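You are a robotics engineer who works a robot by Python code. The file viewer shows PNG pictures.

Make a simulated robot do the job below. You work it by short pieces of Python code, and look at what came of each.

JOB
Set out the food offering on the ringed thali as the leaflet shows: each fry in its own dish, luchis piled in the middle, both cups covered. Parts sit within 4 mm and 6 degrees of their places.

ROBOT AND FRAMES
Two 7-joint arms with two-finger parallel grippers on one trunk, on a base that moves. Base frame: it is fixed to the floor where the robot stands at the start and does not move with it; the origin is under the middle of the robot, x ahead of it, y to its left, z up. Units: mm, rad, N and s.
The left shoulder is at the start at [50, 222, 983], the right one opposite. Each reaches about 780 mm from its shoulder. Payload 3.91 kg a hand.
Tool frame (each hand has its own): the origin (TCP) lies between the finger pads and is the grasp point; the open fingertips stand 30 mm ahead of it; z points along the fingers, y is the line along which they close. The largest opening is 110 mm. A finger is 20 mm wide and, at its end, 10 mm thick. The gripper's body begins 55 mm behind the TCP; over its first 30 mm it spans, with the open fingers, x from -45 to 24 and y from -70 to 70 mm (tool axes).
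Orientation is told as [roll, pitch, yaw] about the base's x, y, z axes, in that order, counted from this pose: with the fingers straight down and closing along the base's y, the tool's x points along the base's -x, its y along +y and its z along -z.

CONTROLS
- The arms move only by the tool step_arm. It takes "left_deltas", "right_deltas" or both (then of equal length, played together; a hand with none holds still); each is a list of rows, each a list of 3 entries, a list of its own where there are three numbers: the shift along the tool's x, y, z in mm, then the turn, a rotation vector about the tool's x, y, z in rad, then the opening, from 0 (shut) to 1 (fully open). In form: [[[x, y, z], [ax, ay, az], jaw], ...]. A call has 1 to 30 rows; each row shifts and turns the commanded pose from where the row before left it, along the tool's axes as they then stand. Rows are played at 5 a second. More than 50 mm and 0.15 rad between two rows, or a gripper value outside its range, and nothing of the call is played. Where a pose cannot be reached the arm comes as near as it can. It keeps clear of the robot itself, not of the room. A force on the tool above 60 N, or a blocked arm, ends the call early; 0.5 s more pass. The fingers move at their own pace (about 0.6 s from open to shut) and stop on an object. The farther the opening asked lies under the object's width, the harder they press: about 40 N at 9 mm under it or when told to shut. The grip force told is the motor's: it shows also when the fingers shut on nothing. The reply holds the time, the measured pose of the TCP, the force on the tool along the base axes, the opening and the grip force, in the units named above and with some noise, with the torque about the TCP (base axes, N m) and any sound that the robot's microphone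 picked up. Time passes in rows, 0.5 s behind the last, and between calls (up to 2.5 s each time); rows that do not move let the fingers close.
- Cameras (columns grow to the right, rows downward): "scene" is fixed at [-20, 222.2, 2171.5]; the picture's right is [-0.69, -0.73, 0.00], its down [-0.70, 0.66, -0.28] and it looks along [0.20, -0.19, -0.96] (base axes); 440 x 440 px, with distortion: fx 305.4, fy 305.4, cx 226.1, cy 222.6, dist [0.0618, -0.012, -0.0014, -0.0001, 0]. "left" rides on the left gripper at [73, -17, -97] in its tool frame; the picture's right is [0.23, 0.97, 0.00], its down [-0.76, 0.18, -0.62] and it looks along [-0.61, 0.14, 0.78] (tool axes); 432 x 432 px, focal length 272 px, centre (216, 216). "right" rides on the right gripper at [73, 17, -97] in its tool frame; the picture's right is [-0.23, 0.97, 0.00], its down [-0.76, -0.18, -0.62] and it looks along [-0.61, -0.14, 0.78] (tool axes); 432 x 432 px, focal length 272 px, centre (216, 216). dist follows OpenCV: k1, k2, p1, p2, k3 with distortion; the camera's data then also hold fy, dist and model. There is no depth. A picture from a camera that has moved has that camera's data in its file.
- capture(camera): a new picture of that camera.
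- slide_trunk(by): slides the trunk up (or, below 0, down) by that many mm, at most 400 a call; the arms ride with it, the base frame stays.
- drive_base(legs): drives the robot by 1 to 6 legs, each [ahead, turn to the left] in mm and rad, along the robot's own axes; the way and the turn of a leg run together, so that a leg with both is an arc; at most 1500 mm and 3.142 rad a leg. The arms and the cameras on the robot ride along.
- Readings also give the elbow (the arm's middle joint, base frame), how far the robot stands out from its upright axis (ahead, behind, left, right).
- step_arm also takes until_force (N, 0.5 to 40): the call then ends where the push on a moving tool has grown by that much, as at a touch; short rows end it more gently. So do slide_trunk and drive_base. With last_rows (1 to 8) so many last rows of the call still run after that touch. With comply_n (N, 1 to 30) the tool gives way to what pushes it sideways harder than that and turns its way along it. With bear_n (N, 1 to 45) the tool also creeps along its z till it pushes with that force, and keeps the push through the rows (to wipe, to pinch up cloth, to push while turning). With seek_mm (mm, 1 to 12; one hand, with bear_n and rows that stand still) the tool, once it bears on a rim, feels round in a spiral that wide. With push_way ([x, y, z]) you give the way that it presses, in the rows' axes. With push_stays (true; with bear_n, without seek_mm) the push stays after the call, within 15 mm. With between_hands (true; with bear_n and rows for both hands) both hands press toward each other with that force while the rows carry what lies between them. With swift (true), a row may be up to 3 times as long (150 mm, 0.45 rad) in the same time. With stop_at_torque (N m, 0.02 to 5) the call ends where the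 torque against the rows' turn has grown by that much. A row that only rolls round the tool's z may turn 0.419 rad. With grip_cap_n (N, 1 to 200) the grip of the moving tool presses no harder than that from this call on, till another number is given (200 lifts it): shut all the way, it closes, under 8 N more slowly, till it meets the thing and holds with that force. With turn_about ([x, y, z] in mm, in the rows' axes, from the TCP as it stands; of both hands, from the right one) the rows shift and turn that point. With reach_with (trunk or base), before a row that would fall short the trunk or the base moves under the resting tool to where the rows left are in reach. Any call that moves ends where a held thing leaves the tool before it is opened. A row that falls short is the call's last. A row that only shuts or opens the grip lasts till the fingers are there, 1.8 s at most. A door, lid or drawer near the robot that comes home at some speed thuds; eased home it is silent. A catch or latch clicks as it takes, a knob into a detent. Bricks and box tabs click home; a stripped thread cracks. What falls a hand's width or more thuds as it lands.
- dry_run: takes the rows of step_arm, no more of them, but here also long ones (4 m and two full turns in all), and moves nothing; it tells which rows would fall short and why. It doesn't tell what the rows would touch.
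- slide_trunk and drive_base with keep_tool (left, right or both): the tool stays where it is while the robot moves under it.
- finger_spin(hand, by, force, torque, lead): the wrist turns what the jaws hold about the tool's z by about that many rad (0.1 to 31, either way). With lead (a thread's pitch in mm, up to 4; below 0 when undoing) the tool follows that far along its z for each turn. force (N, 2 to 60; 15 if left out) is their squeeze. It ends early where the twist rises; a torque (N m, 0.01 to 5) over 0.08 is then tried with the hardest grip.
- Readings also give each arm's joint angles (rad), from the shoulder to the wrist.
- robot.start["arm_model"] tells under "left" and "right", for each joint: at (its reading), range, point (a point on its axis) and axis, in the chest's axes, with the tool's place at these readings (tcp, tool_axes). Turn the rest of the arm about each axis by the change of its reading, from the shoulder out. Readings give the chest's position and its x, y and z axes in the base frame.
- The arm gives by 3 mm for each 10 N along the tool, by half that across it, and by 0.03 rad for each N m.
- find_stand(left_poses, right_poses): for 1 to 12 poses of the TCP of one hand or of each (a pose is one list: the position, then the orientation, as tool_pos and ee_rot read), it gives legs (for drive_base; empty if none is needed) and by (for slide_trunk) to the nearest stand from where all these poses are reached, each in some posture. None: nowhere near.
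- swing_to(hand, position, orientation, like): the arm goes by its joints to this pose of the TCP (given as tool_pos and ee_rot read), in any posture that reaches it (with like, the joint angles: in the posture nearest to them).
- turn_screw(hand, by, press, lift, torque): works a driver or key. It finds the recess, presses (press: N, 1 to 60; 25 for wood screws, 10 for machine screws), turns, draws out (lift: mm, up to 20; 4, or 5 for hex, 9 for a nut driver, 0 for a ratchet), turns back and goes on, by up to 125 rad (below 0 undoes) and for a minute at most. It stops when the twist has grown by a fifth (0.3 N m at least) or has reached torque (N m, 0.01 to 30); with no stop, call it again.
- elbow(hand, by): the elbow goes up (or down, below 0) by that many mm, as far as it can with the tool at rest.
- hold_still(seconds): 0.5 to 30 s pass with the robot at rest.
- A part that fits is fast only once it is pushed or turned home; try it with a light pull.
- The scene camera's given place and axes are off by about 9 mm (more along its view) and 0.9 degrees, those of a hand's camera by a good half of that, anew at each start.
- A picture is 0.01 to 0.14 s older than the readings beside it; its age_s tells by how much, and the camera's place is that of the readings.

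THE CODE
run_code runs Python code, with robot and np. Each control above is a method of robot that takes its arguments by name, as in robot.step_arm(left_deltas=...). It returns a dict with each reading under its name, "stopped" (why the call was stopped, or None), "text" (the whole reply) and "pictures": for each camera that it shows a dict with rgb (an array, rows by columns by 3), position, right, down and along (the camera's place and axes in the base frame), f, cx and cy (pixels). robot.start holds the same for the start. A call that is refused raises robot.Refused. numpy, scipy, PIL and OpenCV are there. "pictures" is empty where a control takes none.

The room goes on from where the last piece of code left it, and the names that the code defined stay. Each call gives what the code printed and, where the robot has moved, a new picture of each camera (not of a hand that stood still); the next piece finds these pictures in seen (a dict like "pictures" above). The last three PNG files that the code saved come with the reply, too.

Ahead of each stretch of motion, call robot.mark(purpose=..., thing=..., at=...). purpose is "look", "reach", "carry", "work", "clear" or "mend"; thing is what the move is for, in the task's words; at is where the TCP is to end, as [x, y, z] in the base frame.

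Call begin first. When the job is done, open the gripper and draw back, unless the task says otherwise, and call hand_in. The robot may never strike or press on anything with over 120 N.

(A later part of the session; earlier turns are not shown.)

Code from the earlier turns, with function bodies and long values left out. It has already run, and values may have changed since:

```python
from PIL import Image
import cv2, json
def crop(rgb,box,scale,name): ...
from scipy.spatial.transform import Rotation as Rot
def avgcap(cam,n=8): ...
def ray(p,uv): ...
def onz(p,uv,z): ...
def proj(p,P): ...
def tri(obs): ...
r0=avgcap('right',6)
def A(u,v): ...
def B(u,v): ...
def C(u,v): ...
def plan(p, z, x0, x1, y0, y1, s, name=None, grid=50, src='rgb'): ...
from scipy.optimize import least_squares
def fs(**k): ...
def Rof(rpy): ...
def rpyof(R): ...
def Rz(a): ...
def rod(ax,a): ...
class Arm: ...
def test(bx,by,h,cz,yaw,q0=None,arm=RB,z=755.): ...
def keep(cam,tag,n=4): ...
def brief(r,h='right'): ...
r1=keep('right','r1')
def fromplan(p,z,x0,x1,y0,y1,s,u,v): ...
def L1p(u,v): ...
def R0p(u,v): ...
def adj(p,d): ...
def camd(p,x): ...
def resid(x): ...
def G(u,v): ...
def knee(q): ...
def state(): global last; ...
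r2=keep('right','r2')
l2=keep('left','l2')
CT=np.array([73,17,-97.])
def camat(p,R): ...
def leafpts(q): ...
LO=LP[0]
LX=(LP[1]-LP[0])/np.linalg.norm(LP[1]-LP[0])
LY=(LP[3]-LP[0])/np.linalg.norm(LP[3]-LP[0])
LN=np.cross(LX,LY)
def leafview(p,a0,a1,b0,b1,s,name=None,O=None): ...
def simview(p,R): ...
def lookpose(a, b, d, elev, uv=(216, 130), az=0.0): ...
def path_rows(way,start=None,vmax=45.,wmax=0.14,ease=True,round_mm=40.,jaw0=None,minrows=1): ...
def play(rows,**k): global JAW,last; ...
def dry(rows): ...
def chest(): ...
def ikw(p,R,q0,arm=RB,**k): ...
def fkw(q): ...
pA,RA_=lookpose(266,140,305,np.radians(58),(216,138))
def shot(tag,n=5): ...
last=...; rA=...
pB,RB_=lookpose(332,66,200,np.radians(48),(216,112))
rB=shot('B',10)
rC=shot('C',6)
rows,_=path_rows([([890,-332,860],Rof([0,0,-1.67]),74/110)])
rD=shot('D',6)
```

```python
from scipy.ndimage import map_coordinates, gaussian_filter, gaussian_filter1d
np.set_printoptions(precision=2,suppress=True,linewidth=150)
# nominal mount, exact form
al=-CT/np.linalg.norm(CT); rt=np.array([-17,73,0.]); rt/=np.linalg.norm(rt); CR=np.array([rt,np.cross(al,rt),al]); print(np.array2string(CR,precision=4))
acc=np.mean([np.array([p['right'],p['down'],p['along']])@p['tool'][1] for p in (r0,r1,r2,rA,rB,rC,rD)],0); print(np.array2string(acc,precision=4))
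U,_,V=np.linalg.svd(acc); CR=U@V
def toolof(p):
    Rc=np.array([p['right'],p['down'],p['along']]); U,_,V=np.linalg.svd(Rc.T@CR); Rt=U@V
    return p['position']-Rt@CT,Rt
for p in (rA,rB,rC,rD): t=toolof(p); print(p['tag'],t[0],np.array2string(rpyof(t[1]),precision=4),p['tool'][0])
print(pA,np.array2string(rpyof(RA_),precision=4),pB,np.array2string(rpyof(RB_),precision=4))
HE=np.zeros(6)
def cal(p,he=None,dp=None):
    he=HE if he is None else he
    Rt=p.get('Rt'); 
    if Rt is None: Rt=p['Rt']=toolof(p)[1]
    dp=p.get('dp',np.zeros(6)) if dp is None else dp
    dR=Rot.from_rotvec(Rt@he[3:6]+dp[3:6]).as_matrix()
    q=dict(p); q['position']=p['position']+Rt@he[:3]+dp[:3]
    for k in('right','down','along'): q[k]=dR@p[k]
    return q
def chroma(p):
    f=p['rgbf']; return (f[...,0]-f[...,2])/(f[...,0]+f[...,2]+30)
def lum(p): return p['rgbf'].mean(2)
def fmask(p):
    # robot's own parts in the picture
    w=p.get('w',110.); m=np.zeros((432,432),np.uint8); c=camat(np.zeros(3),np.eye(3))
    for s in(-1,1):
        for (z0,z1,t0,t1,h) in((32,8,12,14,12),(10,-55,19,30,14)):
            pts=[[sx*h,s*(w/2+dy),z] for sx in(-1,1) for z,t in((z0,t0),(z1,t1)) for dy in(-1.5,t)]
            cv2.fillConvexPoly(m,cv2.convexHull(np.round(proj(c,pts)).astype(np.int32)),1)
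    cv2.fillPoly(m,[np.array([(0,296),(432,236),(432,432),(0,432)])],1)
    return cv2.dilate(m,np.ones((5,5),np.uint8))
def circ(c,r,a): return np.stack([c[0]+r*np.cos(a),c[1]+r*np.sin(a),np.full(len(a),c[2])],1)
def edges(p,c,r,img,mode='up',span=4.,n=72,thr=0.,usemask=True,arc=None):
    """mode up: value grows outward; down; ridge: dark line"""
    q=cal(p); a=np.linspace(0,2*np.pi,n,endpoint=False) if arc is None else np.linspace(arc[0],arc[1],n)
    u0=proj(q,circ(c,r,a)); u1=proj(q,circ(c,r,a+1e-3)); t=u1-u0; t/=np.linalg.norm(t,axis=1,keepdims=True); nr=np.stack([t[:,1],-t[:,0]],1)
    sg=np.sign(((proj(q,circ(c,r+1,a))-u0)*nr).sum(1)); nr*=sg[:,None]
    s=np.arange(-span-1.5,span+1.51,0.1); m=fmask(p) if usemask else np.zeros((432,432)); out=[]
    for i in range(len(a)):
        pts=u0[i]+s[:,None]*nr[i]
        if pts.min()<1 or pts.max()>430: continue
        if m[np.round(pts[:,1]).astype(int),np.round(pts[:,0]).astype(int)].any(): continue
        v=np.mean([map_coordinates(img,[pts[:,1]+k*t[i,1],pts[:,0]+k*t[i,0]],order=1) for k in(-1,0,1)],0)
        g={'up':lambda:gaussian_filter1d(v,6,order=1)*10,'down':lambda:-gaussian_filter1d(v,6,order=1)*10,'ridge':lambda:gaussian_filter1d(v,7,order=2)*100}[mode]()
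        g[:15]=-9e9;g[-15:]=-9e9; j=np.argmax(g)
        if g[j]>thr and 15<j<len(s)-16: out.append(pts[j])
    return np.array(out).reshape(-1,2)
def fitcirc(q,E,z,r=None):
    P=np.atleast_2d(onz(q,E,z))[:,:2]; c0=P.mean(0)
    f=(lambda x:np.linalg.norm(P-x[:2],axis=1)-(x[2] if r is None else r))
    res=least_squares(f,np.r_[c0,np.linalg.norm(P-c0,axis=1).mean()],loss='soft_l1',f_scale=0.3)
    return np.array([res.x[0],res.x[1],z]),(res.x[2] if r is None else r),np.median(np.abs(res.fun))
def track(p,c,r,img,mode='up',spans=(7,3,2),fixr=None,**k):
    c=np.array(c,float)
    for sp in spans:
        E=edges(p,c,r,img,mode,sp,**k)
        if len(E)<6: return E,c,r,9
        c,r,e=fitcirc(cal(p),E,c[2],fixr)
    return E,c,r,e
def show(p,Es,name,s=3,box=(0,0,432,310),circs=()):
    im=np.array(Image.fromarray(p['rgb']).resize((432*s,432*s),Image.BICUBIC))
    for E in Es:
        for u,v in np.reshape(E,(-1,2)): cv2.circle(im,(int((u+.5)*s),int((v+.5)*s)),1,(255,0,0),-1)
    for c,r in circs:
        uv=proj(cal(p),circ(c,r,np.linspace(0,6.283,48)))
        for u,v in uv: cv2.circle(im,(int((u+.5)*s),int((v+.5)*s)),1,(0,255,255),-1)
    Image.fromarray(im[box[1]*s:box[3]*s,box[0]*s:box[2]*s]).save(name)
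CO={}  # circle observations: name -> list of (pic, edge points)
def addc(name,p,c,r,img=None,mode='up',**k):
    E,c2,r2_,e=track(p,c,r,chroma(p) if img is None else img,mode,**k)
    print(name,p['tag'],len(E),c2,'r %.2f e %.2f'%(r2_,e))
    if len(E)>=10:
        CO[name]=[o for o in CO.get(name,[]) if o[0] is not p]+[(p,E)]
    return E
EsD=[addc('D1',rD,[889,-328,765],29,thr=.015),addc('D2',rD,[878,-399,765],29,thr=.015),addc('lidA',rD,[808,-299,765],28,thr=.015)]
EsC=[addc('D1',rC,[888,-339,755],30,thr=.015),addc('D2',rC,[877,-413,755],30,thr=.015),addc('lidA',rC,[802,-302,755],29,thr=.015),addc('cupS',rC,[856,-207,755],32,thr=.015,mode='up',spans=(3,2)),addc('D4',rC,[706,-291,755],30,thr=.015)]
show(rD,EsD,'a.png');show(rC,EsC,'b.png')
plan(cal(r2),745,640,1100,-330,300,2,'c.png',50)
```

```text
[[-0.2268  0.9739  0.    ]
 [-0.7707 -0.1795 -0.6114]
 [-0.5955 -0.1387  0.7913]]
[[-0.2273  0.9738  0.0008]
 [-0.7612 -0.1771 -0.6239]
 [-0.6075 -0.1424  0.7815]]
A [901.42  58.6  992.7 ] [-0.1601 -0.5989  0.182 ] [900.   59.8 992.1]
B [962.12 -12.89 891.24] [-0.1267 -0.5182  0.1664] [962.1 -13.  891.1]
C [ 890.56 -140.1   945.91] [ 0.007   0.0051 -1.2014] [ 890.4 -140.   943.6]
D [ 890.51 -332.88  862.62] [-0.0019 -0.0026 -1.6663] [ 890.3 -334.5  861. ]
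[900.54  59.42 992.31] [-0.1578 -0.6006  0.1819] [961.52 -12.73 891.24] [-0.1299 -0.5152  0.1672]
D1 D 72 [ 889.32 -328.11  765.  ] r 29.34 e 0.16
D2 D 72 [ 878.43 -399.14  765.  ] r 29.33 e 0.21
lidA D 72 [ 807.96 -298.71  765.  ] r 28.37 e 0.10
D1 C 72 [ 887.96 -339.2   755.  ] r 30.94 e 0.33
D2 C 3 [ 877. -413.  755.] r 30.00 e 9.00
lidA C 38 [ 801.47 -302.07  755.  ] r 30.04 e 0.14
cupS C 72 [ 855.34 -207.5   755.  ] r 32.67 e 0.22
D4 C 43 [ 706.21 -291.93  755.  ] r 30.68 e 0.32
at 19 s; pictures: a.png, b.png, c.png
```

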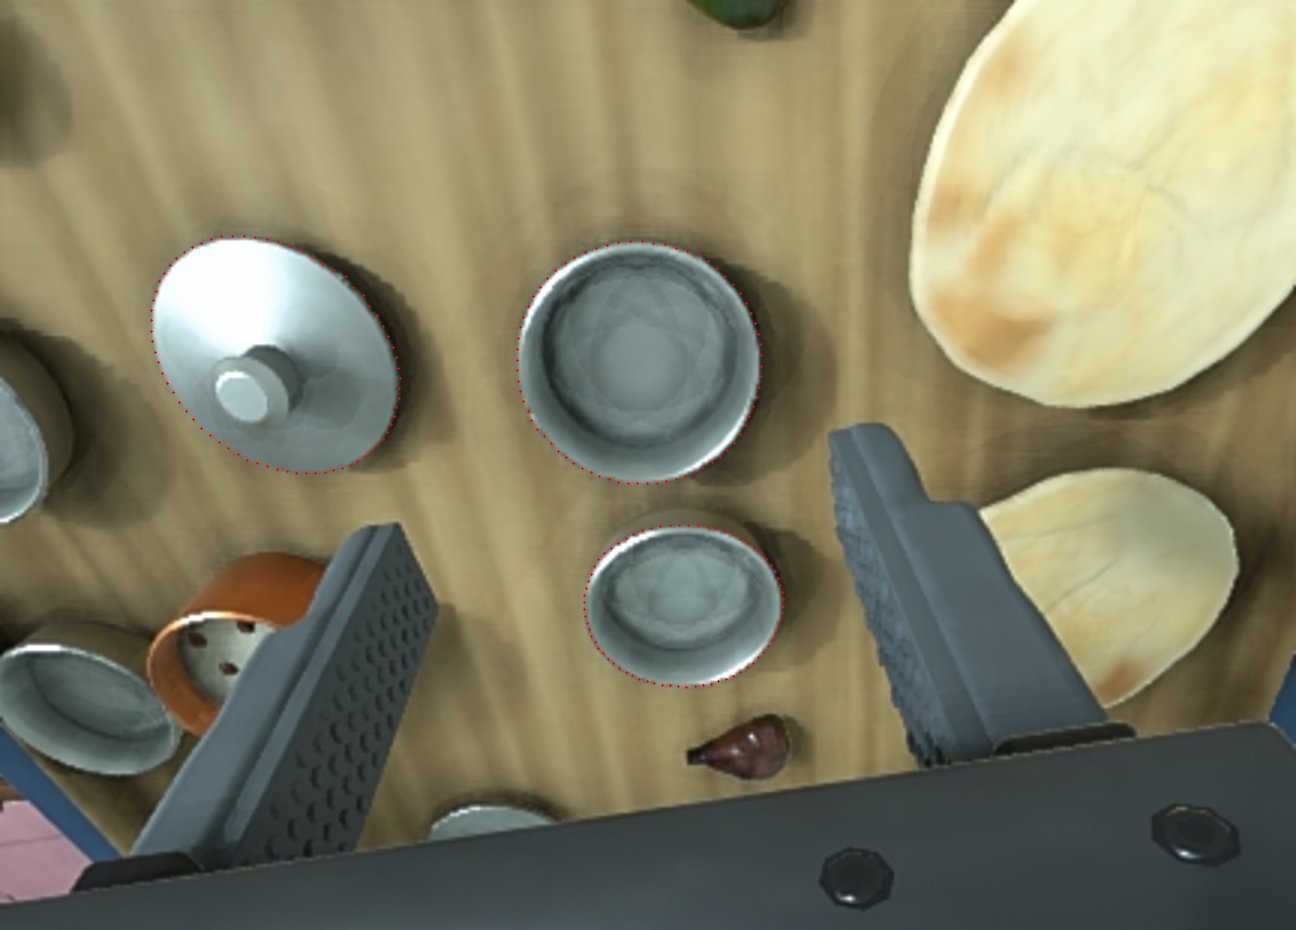

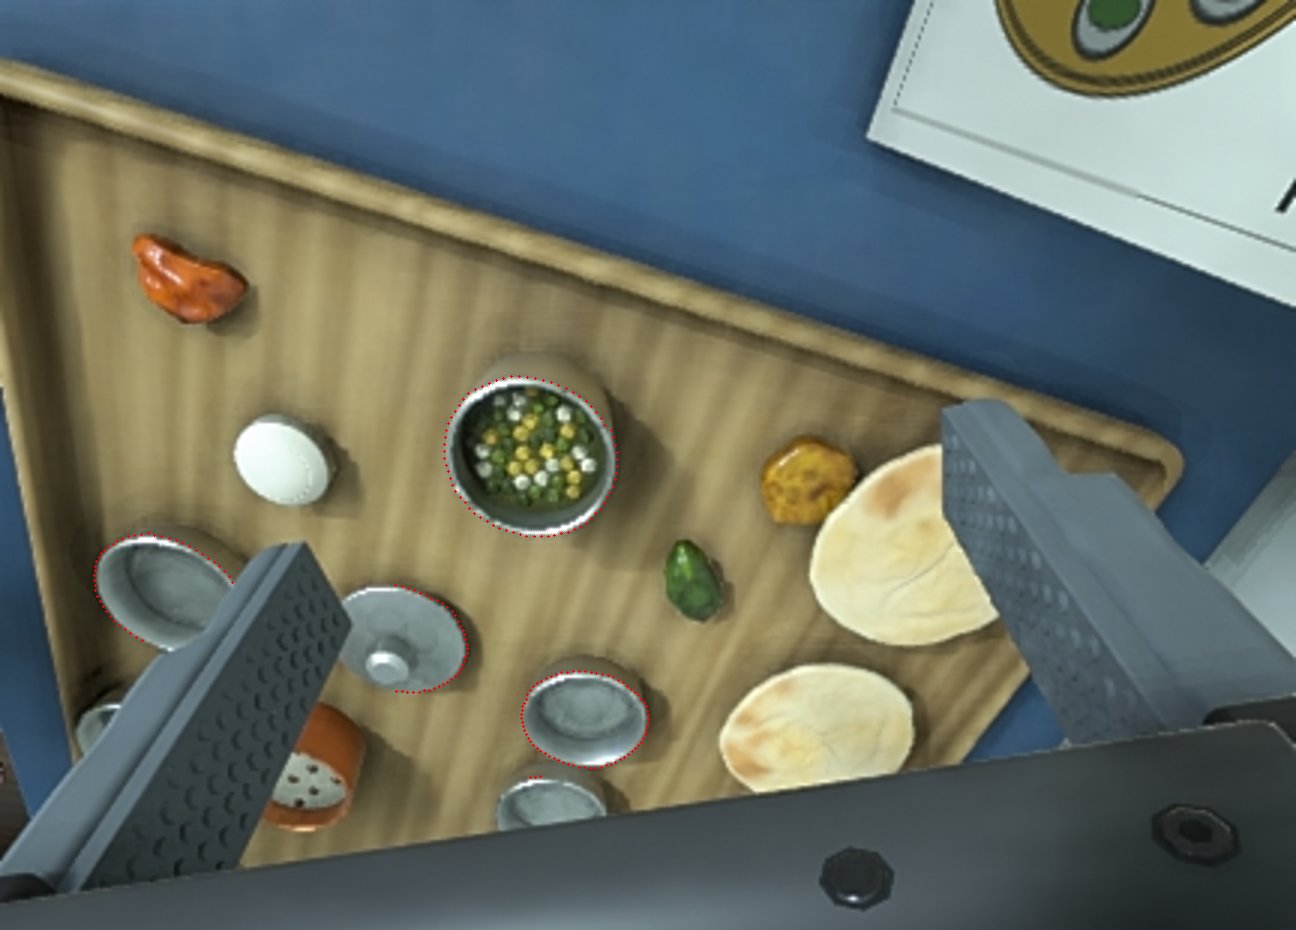

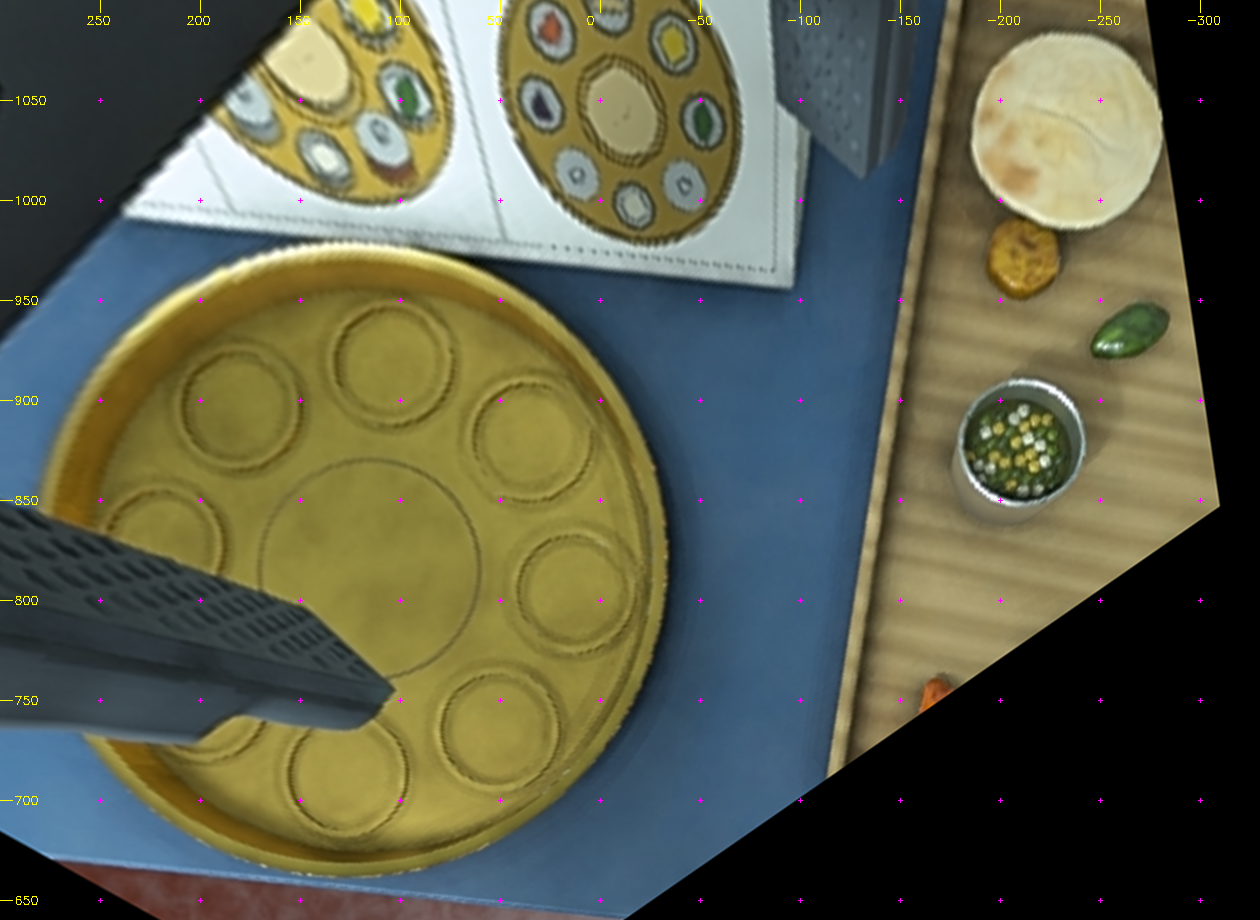

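```python
addc('cupS',r2,[879,-211,745],32,thr=.015,spans=(3,2))
def leafP(a,b): return LO+a*LX+b*LY
def leafmatch(ref,others,s=2.):
    a0,a1,b0,b1=0,420,0,297
    def rect(p):
        q=cal(p); im=leafview(q,a0,a1,b0,b1,s); q2=dict(q); q2['rgb']=np.repeat((1-fmask(p))[...,None]*255,3,2).astype(np.uint8)
        m=leafview(q2,a0,a1,b0,b1,s)[...,0]>200
        g=im.astype(np.float32); g=g/(cv2.GaussianBlur(g,(0,0),12)+10)
        return cv2.GaussianBlur(g,(0,0),1.6),m,q
    g0,m0,q0=rect(ref); R_=[rect(p) for p in others]; out=[]
    h=22
    pts=cv2.goodFeaturesToTrack(g0.mean(2),150,0.05,22,mask=cv2.erode(m0.astype(np.uint8),np.ones((2*h+3,2*h+3),np.uint8),borderValue=0),blockSize=15).reshape(-1,2).astype(int)
    for u,v in pts:
        T=g0[v-h:v+h+1,u-h:u+h+1]; o=[(ref,proj(q0,leafP(a0+(u+.5)/s,b1-(v+.5)/s)))]
        for p,(g,m,q) in zip(others,R_):
            w=26
            if v-h-w<0 or u-h-w<0 or v+h+w+1>g.shape[0] or u+h+w+1>g.shape[1]: 
                gg=cv2.copyMakeBorder(g,60,60,60,60,cv2.BORDER_REPLICATE); W=gg[v-h-w+60:v+h+w+61,u-h-w+60:u+h+w+61]
            else: W=g[v-h-w:v+h+w+1,u-h-w:u+h+w+1]
            c=cv2.matchTemplate(W,T,cv2.TM_CCOEFF_NORMED); j,i=np.unravel_index(c.argmax(),c.shape)
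            if c[j,i]<0.85 or not(0<j<2*w and 0<i<2*w): continue
            du=i-w+0.5*(c[j,i-1]-c[j,i+1])/(c[j,i-1]-2*c[j,i]+c[j,i+1]); dv=j-w+0.5*(c[j-1,i]-c[j+1,i])/(c[j-1,i]-2*c[j,i]+c[j+1,i])
            uu,vv=int(u+du),int(v+dv)
            if uu-h<0 or vv-h<0 or not m[vv-h:vv+h+1,uu-h:uu+h+1].all(): continue
            o.append((p,proj(q,leafP(a0+(u+du+.5)/s,b1-(v+dv+.5)/s))))
        if len(o)>1: out.append(((a0+(u+.5)/s,b1-(v+.5)/s),o))
    return out
LM=leafmatch(rB,[rA,r2,rC]); print(len(LM),[sum(any(p is k for p,_ in o) for _,o in LM) for k in(rA,r2,rC)])
PO={'leafcorner':[(rC,(867/3-.5,137/3-.5)),(r2,tuple(proj(cal(r2),[956,-96.5,745])))]}
crop(rD['rgb'],(95,160,175,240),10,'a.png'); crop(rD['rgb'],(255,125,335,205),10,'b.png')
im=np.hstack([np.array(Image.fromarray(r1['rgb']).crop(b).resize((640,640),Image.LANCZOS)) for b in((60,165,140,245),(295,120,375,200))]); Image.fromarray(im).save('c.png')
c0=camat(np.zeros(3),np.eye(3))
for w in(73.8,110):
    print(w,proj(c0,[[10,-w/2,30],[-10,-w/2,30],[10,w/2,30],[-10,w/2,30],[10,-w/2-10,30],[10,w/2+10,30]]))
```

```text
cupS r2 72 [ 878.65 -211.03  745.  ] r 32.49 e 0.30
26 [25, 16, 0]
73.8 [[144.73 175.31]
 [158.08 204.75]
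 [284.2  145.76]
 [286.97 179.75]
 [127.37 178.99]
 [304.79 141.4 ]]
110 [[113.55 181.92]
 [129.06 210.38]
 [321.8  137.79]
 [321.45 173.06]
 [ 96.79 185.47]
 [343.2  133.26]]
at 19 s; pictures: a.png, b.png, c.png
```

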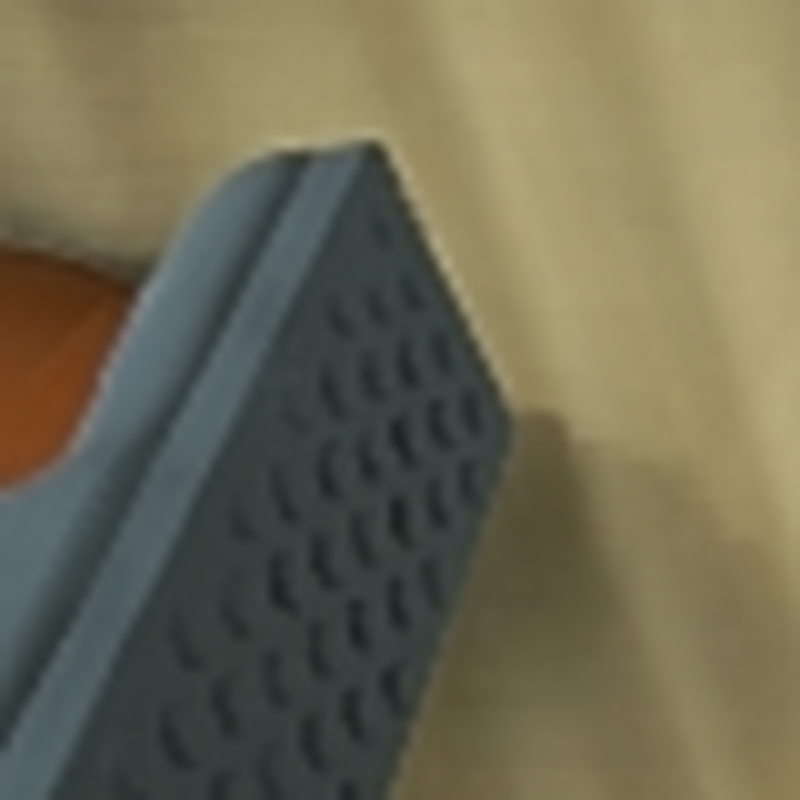

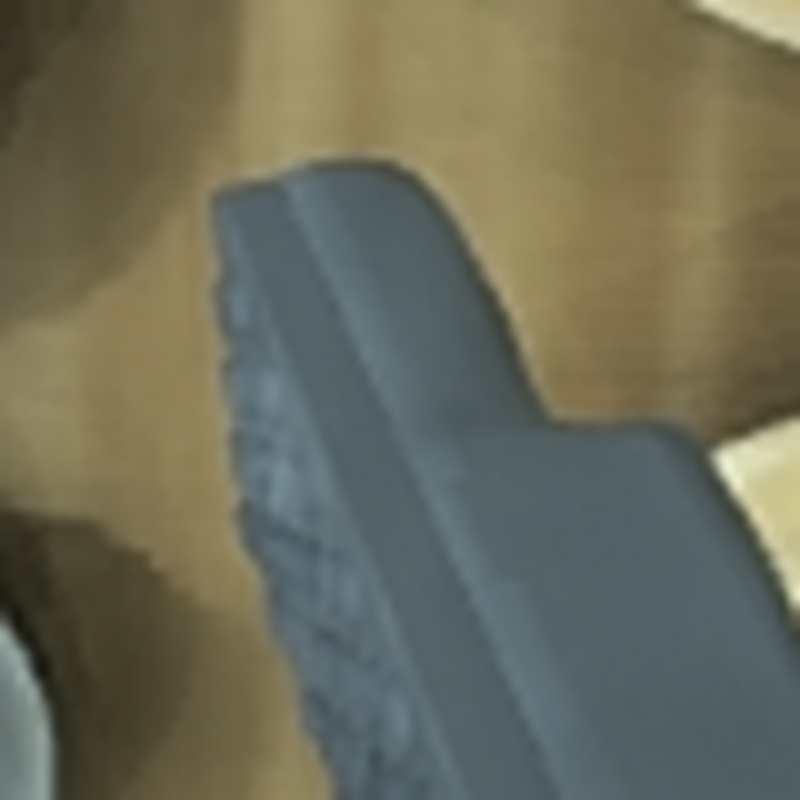

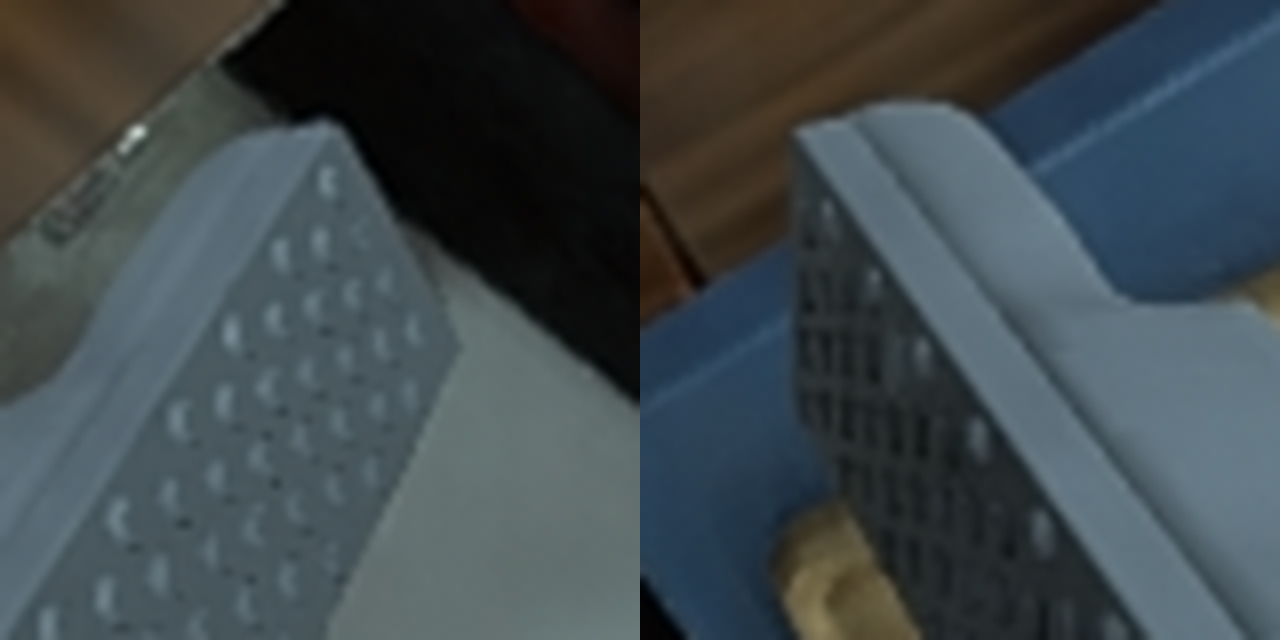

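```python
FO=[(73.8,1,-1,(132.5,173.3)),(73.8,-1,-1,(146.2,201.7)),(73.8,1,1,(275.7,143.3)),(73.8,-1,1,(278.3,177.0)),
    (110,1,-1,(101.1,178.9)),(110,-1,-1,(117.4,207.75)),(110,1,1,(313.5,135.5)),(110,-1,1,(314.1,171.75))]
def toolcam(he=None):
    c=camat(np.zeros(3),np.eye(3)); c['Rt']=np.eye(3); return cal(c,he)
CI={}; PI={}
def kind(n): return 'dish' if n[0]=='D' and n[1].isdigit() else None
def BA(usef=True,verbose=True,sp=0.5,sr=0.0012):
    global HE,CI,PI,LO,LX,LY,LN
    cn=list(CO); pn=list(PO)
    pics=[]
    for lst in list(CO.values())+list(PO.values())+[o for _,o in LM]:
        for p,_ in lst:
            if not any(p is k for k in pics): pics.append(p)
    ix={id(p):i for i,p in enumerate(pics)}
    c0=[]
    for n in cn:
        if n in CI: c0.append(CI[n])
        else:
            p,E=CO[n][0]; c,r,_=fitcirc(cal(p),E,765.); c0.append(np.r_[c,r])
    p0=[PI[n] if n in PI else tri([(cal(p),uv) for p,uv in PO[n]])[0] for n in pn]
    x0=np.r_[HE,10,1,30,np.zeros(3),np.concatenate([p.get('dp',np.zeros(6)) for p in pics]),np.ravel(c0),np.ravel(p0),29.3,765]
    o1=12;o2=o1+6*len(pics);o3=o2+4*len(cn);o4=o3+3*len(pn)
    def res(x,rep=False):
        he=x[:6]; Q=[cal(p,he,x[o1+6*i:o1+6*i+6]) for i,p in enumerate(pics)]
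        r=[he[:3]/4,he[3:]/0.007,[(x[6]-10)/.3,(x[7]-1)/1,(x[8]-30)/.4],x[9:12]/[30,.1,.1],(x[o1:o2].reshape(-1,6)/[sp,sp,sp,sr,sr,sr]).ravel()]
        tc=toolcam(he)
        rf=np.ravel(proj(tc,[[sx*x[6],sy*(w/2+x[7]),x[8]] for w,sx,sy,_ in FO])-np.array([f[3] for f in FO]))
        if usef: r.append(rf/0.7)
        N=LN+x[10]*LX+x[11]*LY; O=leafP(300,100)+x[9]*LN; rl=[]
        for p_ in (rA,r2):
            pr=[(o[0][1],uv) for _,o in LM for p,uv in o[1:] if p is p_]
            q=Q[ix[id(rB)]]; d=ray(q,[a for a,b in pr]); P=q['position']+d*(((O-q['position'])@N)/(d@N))[:,None]
            rl.append(np.ravel(proj(Q[ix[id(p_)]],P)-np.array([b for a,b in pr])))
        r.append(np.concatenate(rl)/0.3)
        info=[]
        for i,n in enumerate(cn):
            c=x[o2+4*i:o2+4*i+4]
            for p,E in CO[n]:
                q=Q[ix[id(p)]]; P=np.atleast_2d(onz(q,E,c[2])); e=np.linalg.norm(P[:,:2]-c[:2],axis=1)-c[3]
                px=np.linalg.norm(c[:3]-q['position'])/272
                r.append(e/px/(0.35*np.sqrt(max(len(E),12)/12))); info.append('%s/%s %.2f'%(n,p['tag'],np.sqrt(np.mean(e**2))))
            if kind(n)=='dish': r.append([(c[3]-x[o4])/0.1,(c[2]-x[o4+1])/0.2])
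            r.append([(c[2]-765)/50])
        for i,n in enumerate(pn):
            for p,uv in PO[n]:
                e=proj(Q[ix[id(p)]],x[o3+3*i:o3+3*i+3])-uv; r.append(e/0.6); info.append('%s/%s %.1fpx'%(n,p['tag'],np.linalg.norm(e)))
        if rep: print('finger',rf,'leaf rms',[round(float(np.sqrt(np.mean(a**2))),2) for a in rl]); print(info)
        return np.concatenate(r)
    xs=np.r_[[1,1,1,.003,.003,.003],1,1,1,1,.003,.003,[1,1,1,.003,.003,.003]*len(pics),np.ones(len(x0)-o2)]
    s=least_squares(res,x0,x_scale=xs,loss='soft_l1',f_scale=1.5); x=s.x
    cov=np.linalg.inv(s.jac.T@s.jac); sd=np.sqrt(np.diag(cov))
    HE=x[:6].copy()
    for i,p in enumerate(pics): p['dp']=x[o1+6*i:o1+6*i+6].copy()
    CI={n:x[o2+4*i:o2+4*i+4].copy() for i,n in enumerate(cn)}; PI={n:x[o3+3*i:o3+3*i+3].copy() for i,n in enumerate(pn)}
    print('cost %.1f HE'%s.cost,HE[:3],HE[3:]*1000,'sd',sd[:3],sd[3:6]*1000,'finger',x[6:9],'leaf',x[9],x[10:12]*1000,'dish r,z',x[o4:],sd[o4:])
    if verbose:
        res(x,True)
        for i,n in enumerate(cn): print(n,CI[n],'sd',sd[o2+4*i:o2+4*i+4])
        for n in pn: print(n,PI[n])
        for p in pics: print(p['tag'],p['dp'][:3],p['dp'][3:]*1000)
BA(usef=False,verbose=False); BA()
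```

```text
cost 46.6 HE [-3.69  2.98 -2.59] [ 0.12  3.02 -6.02] sd [1.03 1.5  1.88] [2.91 2.66 4.02] finger [10.  1. 30.] leaf 3.36443768030714 [ -2.61 -26.73] dish r,z [ 29.73 765.22] [0.24 2.17]
cost 50.8 HE [-2.57  4.77 -0.87] [ 1.89  2.57 -7.57] sd [0.6  0.44 1.05] [2.43 2.44 2.49] finger [ 9.9   1.13 29.87] leaf 2.0584994874385045 [ -0.49 -28.46] dish r,z [ 29.81 763.16] [0.2  1.62]
finger [-0.12 -0.52  0.12  0.59  0.11 -0.09  0.68  0.27  0.19  0.3  -0.06  0.   -0.17 -0.03 -0.67 -0.97] leaf rms [0.04, 0.05]
['D1/D 0.25', 'D1/C 0.72', 'D2/D 0.32', 'lidA/D 0.25', 'lidA/C 0.43', 'cupS/C 0.27', 'cupS/r2 0.36', 'D4/C 0.43', 'leafcorner/C 0.2px', 'leafcorner/r2 0.3px']
D1 [ 894.05 -331.78  763.17   29.83] sd [0.63 1.03 1.61 0.19]
D2 [ 883.6  -403.72  763.13   29.77] sd [0.78 1.43 1.63 0.21]
lidA [ 806.46 -304.25  753.99   30.22] sd [0.8  0.89 1.55 0.2 ]
cupS [ 862.58 -195.14  781.89   29.64] sd [0.46 0.78 1.79 0.24]
D4 [ 716.17 -287.65  763.17   29.83] sd [1.1  1.07 1.63 0.21]
leafcorner [957.93 -88.54 740.72]
D [0.4  0.   0.16] [-0.34 -0.56 -0.57]
C [-0.32 -0.29 -0.15] [0.68 1.18 0.12]
r2 [0.25 0.67 0.28] [ 1.88 -1.02  0.5 ]
B [-0.01 -0.45 -0.09] [-0.18  0.17 -0.48]
A [-0.3   0.16 -0.19] [0.11 0.59 0.24]
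at 19 s; pictures: none, as the robot has not moved
```

```python
def sample(p,P,img=None):
    uv=proj(cal(p),P); img=lum(p) if img is None else img
    ok=(uv.min(1)>1)&(uv.max(1)<430); uv=np.clip(uv,0,431); ok&=fmask(p)[np.round(uv[:,1]).astype(int),np.round(uv[:,0]).astype(int)]==0
    return map_coordinates(img,[uv[:,1],uv[:,0]],order=1),ok
def sweep(p1,p2,x0,x1,y0,y1,zs,woody=True):
    xx,yy=np.meshgrid(np.arange(x0,x1,1.),np.arange(y0,y1,1.),indexing='ij'); out=[]
    for z in zs:
        P=np.stack([xx.ravel(),yy.ravel(),np.full(xx.size,z)],1); ims=[];ok=np.ones(xx.size,bool)
        for p in(p1,p2):
            v,o=sample(p,P); ok&=o
            if woody: c,_=sample(p,P,chroma(p)); ok&=(c>0.14)&(c<0.3)&(v<185)&(v>60)
            ims.append(np.log(v+5).reshape(xx.shape))
        ok=cv2.erode(ok.reshape(xx.shape).astype(np.uint8),np.ones((7,7),np.uint8)).astype(float)
        f=[(gaussian_filter(i*ok,1.2)/(gaussian_filter(ok,1.2)+1e-6)-gaussian_filter(i*ok,6)/(gaussian_filter(ok,6)+1e-6))[ok>0] for i in ims]
        out.append(np.corrcoef(*f)[0,1])
    return np.array(out)
zs=np.arange(735,756,1.)
print(zs); print(sweep(rC,rD,800,990,-400,-260,zs)); print(sweep(rC,r2,780,990,-290,-160,zs))
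tc=toolcam()
def ontoolx(uv,x):
    d=ray(tc,uv)[0]; return tc['position']+d*(x-tc['position'][0])/d[0]
for uv in((255+41/1.0,125+16.5),(255+54.5,125+42),(255+68,125+42),(372,236)):
    print(ontoolx(uv,8)-[0,73.8/2,0],ontoolx(uv,10)-[0,73.8/2,0])
show(rD,[],'a.png',s=8,box=(160,70,290,240),circs=[([883.6,-403.7,745],29),([883.6,-403.7,763.1],29.5),([894,-331.8,747],26),([894,-331.8,763.1],27.5)])
```

```text
[735. 736. 737. 738. 739. 740. 741. 742. 743. 744. 745. 746. 747. 748. 749. 750. 751. 752. 753. 754. 755.]
[0.65 0.7  0.74 0.79 0.83 0.86 0.9  0.92 0.94 0.95 0.95 0.95 0.93 0.91 0.88 0.84 0.8  0.75 0.7  0.64 0.58]
[0.31 0.41 0.49 0.57 0.65 0.73 0.8  0.85 0.9  0.93 0.94 0.94 0.92 0.89 0.84 0.78 0.7  0.62 0.53 0.42 0.32]
[ 8.   11.17 31.16] [10.   10.33 27.03]
[ 8.  10.9  4.9] [10.   10.07  1.61]
[ 8.   15.84  2.9 ] [10.   14.85 -0.33]
[  8.    17.17 -39.4 ] [ 10.    16.13 -41.27]
at 19 s; pictures: a.png
```

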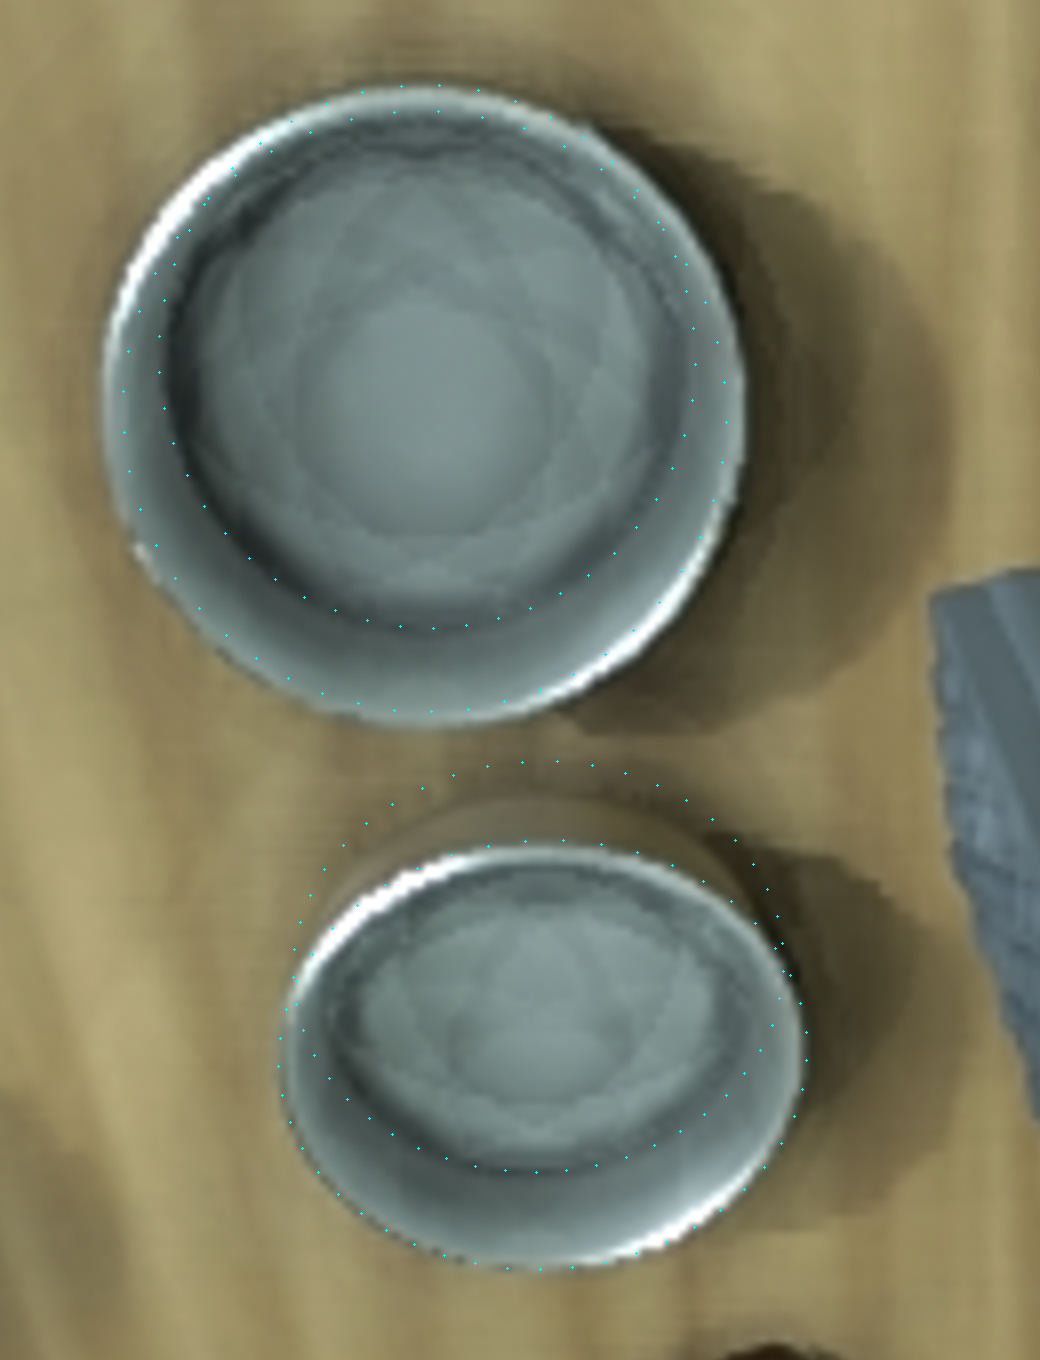

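```python
E=addc('ctr',r2,[819,121,743],55.5,img=lum(r2),mode='ridge',thr=1.0)
c,r,e=fitcirc(cal(r2),E,743); TC=c.copy(); print(c,r)
RN=['far','farleft','left','nearleft','near','nearright','right','farright']
TH=dict(c=TC[:2].copy(),z=743.,rot=-0.096,R=105.)
def ringpos(n):
    if n=='ctr': return np.r_[TH['c'],TH['z']]
    a=TH['rot']+RN.index(n)*np.pi/4; return np.r_[TH['c']+TH['R']*np.array([np.cos(a),np.sin(a)]),TH['z']]
def radial(p,c,z,img=None,rs=np.arange(20,40,0.5),arc=(0,2*np.pi)):
    a=np.linspace(*arc,90); out=[]
    for r in rs:
        v,ok=sample(p,circ([c[0],c[1],z],r,a),img); out.append(v[ok].mean() if ok.any() else np.nan)
    return np.array(out)
Es=[E]
for n in RN:
    E,c,r,e=track(r2,ringpos(n),29,lum(r2),'ridge',spans=(2.5,1.5),thr=1.0); Es.append(E)
    d=c[:2]-TC[:2]; print(n,len(E),c,'r %.2f e %.2f'%(r,e),'R %.1f ang %.1f'%(np.linalg.norm(d),(np.degrees(np.arctan2(d[1],d[0]))-45*RN.index(n)+180)%360-180))
print(radial(r2,ringpos('nearright'),743))
show(r2,Es,'a.png',s=5,box=(185,55,410,255))
```

```text
ctr r2 54 [812.85 123.03 743.  ] r 55.26 e 0.05
[812.85 123.03 743.  ] 55.264168982209
far 56 [914.96 111.33 743.  ] r 29.33 e 0.39 R 102.8 ang -6.5
farleft 59 [892.47 187.28 743.  ] r 29.34 e 0.44 R 102.3 ang -6.1
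left 30 [822.22 225.07 743.  ] r 29.68 e 0.49 R 102.5 ang -5.2
nearleft 0 [746.07 204.05 743.  ] r 29.00 e 9.00 R 105.0 ang -5.5
near 41 [709.93 132.41 743.  ] r 29.58 e 0.20 R 103.4 ang -5.2
nearright 58 [732.32  55.79 743.  ] r 29.55 e 0.28 R 104.9 ang -5.1
right 52 [801.72  18.38 743.  ] r 29.56 e 0.37 R 105.2 ang -6.1
farright 65 [877.33  41.69 743.  ] r 29.28 e 0.36 R 103.8 ang -6.6
[121.1  120.59 119.85 118.8  117.57 116.11 114.23 112.06 109.7  107.5  106.02 105.65 106.37 107.83 109.76 111.03 110.34 107.28 102.77 100.06 102.62
 107.81 111.84 113.48 112.94 111.56 109.97 108.97 108.45 108.34 108.59 109.19 110.08 110.94 111.5  111.79 112.2  112.66 112.93 113.  ]
at 19 s; pictures: a.png
```

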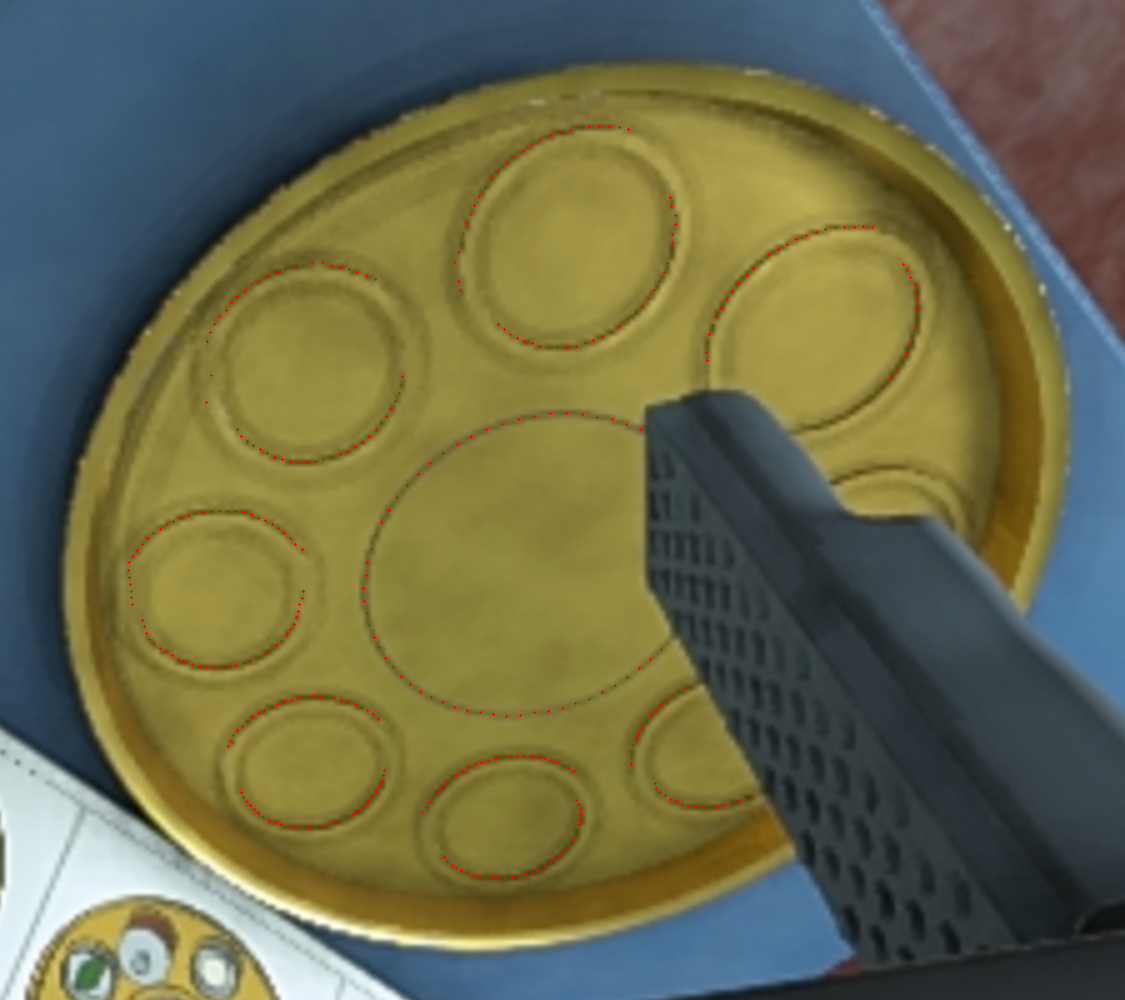

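```python
p=robot.capture(camera='left')['pictures']['left']; print(p['position'],l2['position'],np.array2string(p['along']-l2['along'],precision=4),last['left_tool_pos'],last['left_ee_rot'])
print(seen['right']['position'],rD['position'])
TH['R']=103.5; TH['rot']=np.radians(-5.8)
def state():
    p=robot.capture(camera='right')['pictures']['right']
    return toolof(p)
def Y(a): return Rof([0,0,a])
yw=TH['rot']-np.pi/2
g=np.r_[CI['D1'][:2],781]; t=ringpos('right')
rows,_=path_rows([(g,Y(yw),0.67),(g+[0,0,70],Y(yw),0.5),([t[0],t[1],850],Y(yw),0.5),([t[0],t[1],780],Y(yw),0.5)],round_mm=0,vmax=150,wmax=0.45,ease=False); dry(rows)
for n,yw2 in (('left',-1.67),('farleft',-2.46),('far',-0.1),('near',-0.1),('far',-3.24),('near',-3.24)):
    t=ringpos(n)
    rows,_=path_rows([([t[0],t[1],850],Y(yw2),0.5),([t[0],t[1],780],Y(yw2),0.5)],round_mm=0,vmax=60,wmax=0.2,ease=False); print(n,yw2,end=' '); dry(rows)
```

```text
[ 530.6  194.9 1163.8] [ 530.9  194.6 1163.9] [-0.0004  0.0001 -0.0001] [566.1, 261.0, 1067.1] [0.001, 0.001, 0.837]
[ 914.6 -261.6  959.4] [ 914.6 -261.6  959.4]
4 rows: every row is in reach
left -1.67 11 rows: every row is in reach
farleft -2.46 10 rows: every row is in reach
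far -0.1 9 rows: every row is in reach
near -0.1 10 rows: every row is in reach
far -3.24 10 rows: every row is in reach
near -3.24 10 rows: every row is in reach
at 19 s; pictures: scene
```

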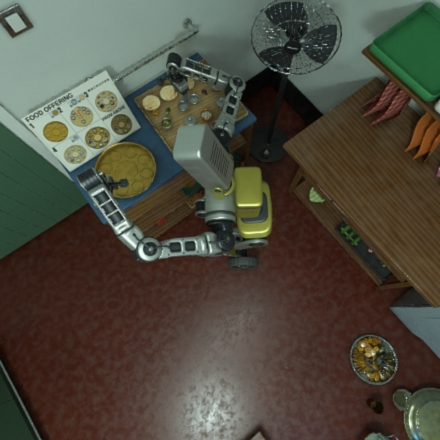

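```python
print(toolof(last['pictures']['right'])[0],last['right_tool_pos'],state()[0])
def jw(w): return float(np.clip(w/110,0,1))
def still(n,j): return [[[0,0,0],[0,0,0],j] for _ in range(n)]
robot.mark(purpose='reach',thing='dish',at=np.round(g).tolist())
rows,_=path_rows([(g+[0,0,25],Y(yw),jw(72)),(g,Y(yw),jw(72))],vmax=30,round_mm=15)
play(rows)
print(toolof(last['pictures']['right'])[0],state()[0],g)
rE=shot('E',4)
E=addc('D1',rE,CI['D1'][:3],29.7,thr=.015,spans=(4,2))
show(rE,[E],'a.png')
```

```text
Traceback (most recent call last):
  File "code25", line 2, in <module>
    print(toolof(last['pictures']['right'])[0],last['right_tool_pos'],state()[0])
                 ~~~~~~~~~~~~~~~~^^^^^^^^^
KeyError: 'right'
at 19 s; pictures: none, as the robot has not moved
```

```python
def jw(w): return float(np.clip(w/110,0,1))
def still(n,j): return [[[0,0,0],[0,0,0],j] for _ in range(n)]
robot.mark(purpose='reach',thing='dish',at=np.round(g).tolist())
rows,_=path_rows([(g+[0,0,25],Y(yw),jw(72)),(g,Y(yw),jw(72))],vmax=30,round_mm=15)
play(rows)
print(state()[0],rpyof(state()[1])*1000,g,yw)
rE=shot('E',4)
E=addc('D1',rE,CI['D1'][:3],29.7,thr=.015,spans=(4,2))
show(rE,[E],'a.png')
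```

```text
t 20.1 stopped None | pos [892.7, -331.8, 780.6] rot [-0.002, 0.001, -1.673] F [-0.1, -0.3, -0.5] w 72.2 gf 0.2
   q [1.688, 1.95, -1.689, 1.784, -1.614, 1.571, -0.796] chest [307.1, -125.7, 983.6] elbow [655.3, -492.7, 970.7]
    ["right joints allow a turn about the tool's z of: [3.665, -2.094]"]
[ 893.49 -331.92  780.76] [   -0.93     0.73 -1672.5 ] [ 894.05 -331.78  781.  ] -1.6720254234105676
D1 E 59 [ 892.79 -332.3   763.17] r 29.69 e 0.14
at 20 s; pictures: scene, right, a.png
```

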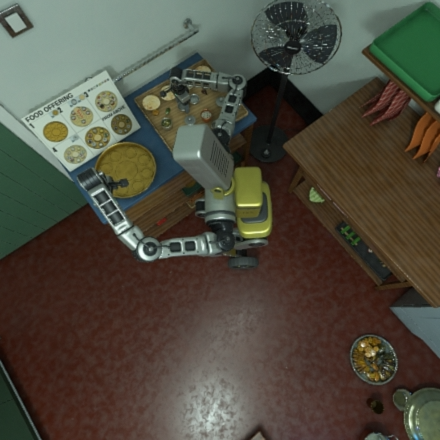

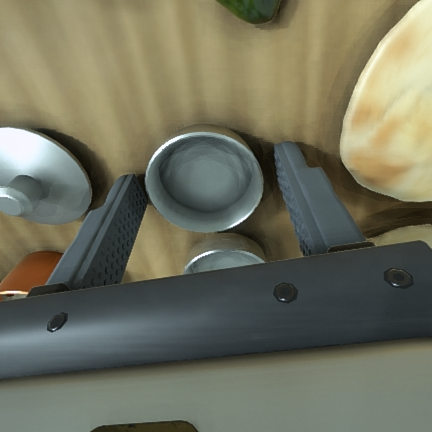

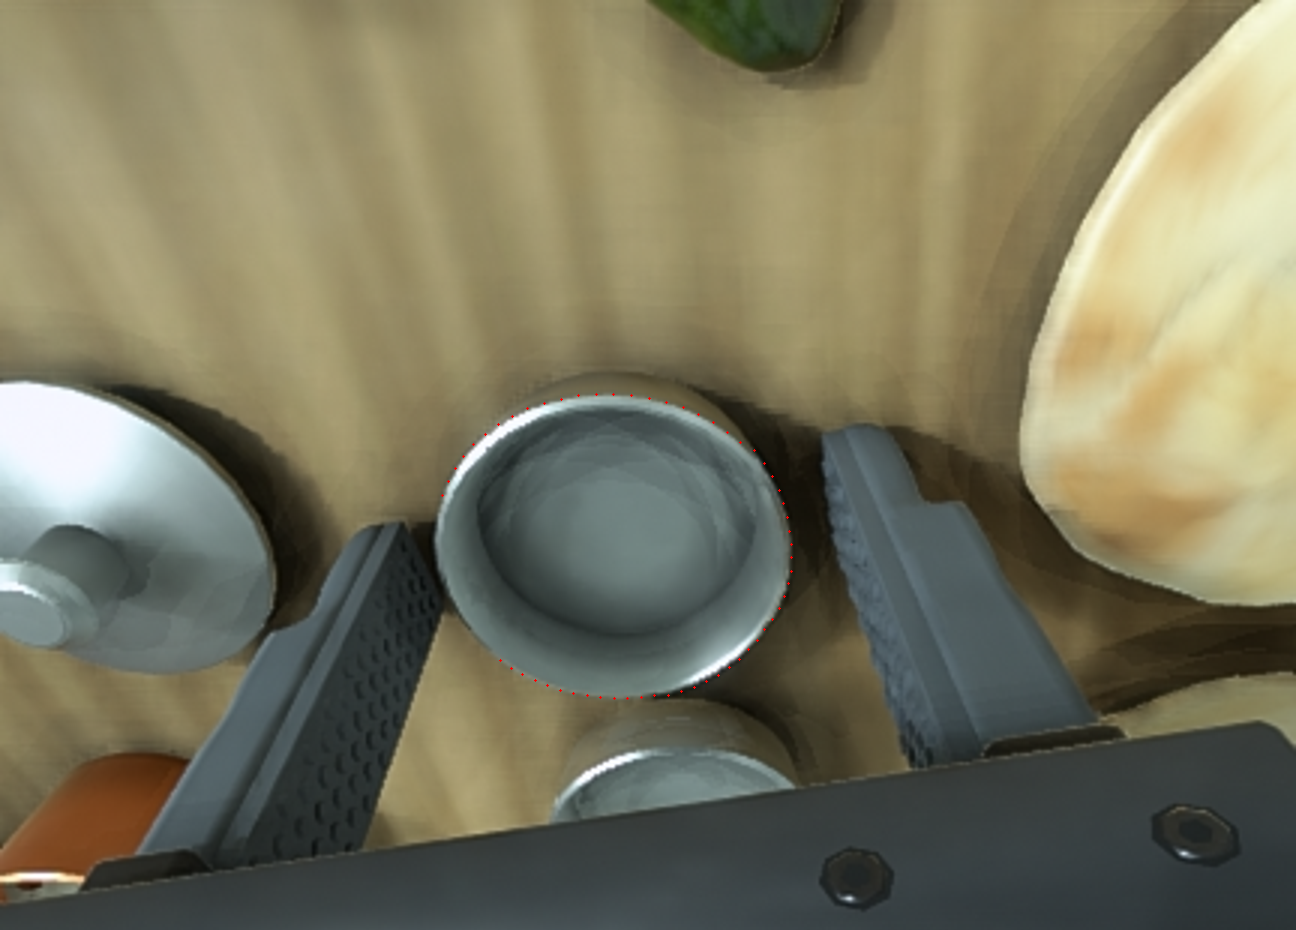

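```python
play(still(2,jw(48)),grip_cap_n=15)
gp=state(); print(gp[0])
t=ringpos('right')
robot.mark(purpose='carry',thing='dish',at=[round(t[0]),round(t[1]),780])
rows,ps=path_rows([(g+[0,0,75],Y(yw),jw(48)),([t[0]+10,t[1]-50,856],Y(yw),jw(48)),([t[0],t[1],830],Y(yw),jw(48))],round_mm=45)
print(np.array([p for p,_ in ps]))
if 50<last['right_width']<62:
    play(rows)
    rF=shot('F',5)
    crop(rF['rgb'],(0,0,432,310),3,'a.png')
    plan(cal(rF),743,650,980,-80,130,3.5,'b.png',50)
```

```text
t 22.2 stopped None | pos [892.7, -331.7, 780.3] rot [-0.002, 0.001, -1.673] F [-0.5, -0.2, 0.1] w 55.0 gf 11.8
   q [1.688, 1.951, -1.691, 1.784, -1.614, 1.569, -0.796] chest [307.1, -125.7, 983.6] elbow [655.3, -492.7, 970.7]
    ["right joints allow a turn about the tool's z of: [3.665, -2.094]"]
[ 893.47 -331.78  780.32]
[[ 893.6  -331.78  797.34]
 [ 893.76 -331.42  831.39]
 [ 886.65 -304.45  855.84]
 [ 875.54 -263.36  856.  ]
 [ 864.42 -222.26  856.  ]
 [ 853.3  -181.17  856.  ]
 [ 842.19 -140.07  856.  ]
 [ 831.07  -98.98  856.  ]
 [ 819.96  -57.88  855.94]
 [ 810.    -17.43  848.67]
 [ 804.87    7.66  836.45]
 [ 802.4    20.06  830.  ]]
t 25.6 stopped None | pos [802.2, 20.6, 827.9] rot [0.006, -0.004, -1.675] F [-0.9, -0.1, 0.0] w 55.0 gf 11.7
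   q [1.648, 0.997, -1.557, 1.801, -1.515, 1.644, 0.176] chest [307.6, -125.4, 984.1] elbow [802.0, -264.2, 997.1]
    ["right joints allow a turn about the tool's z of: [2.793, -3.142]"]
at 26 s; pictures: scene, right, a.png, b.png
```

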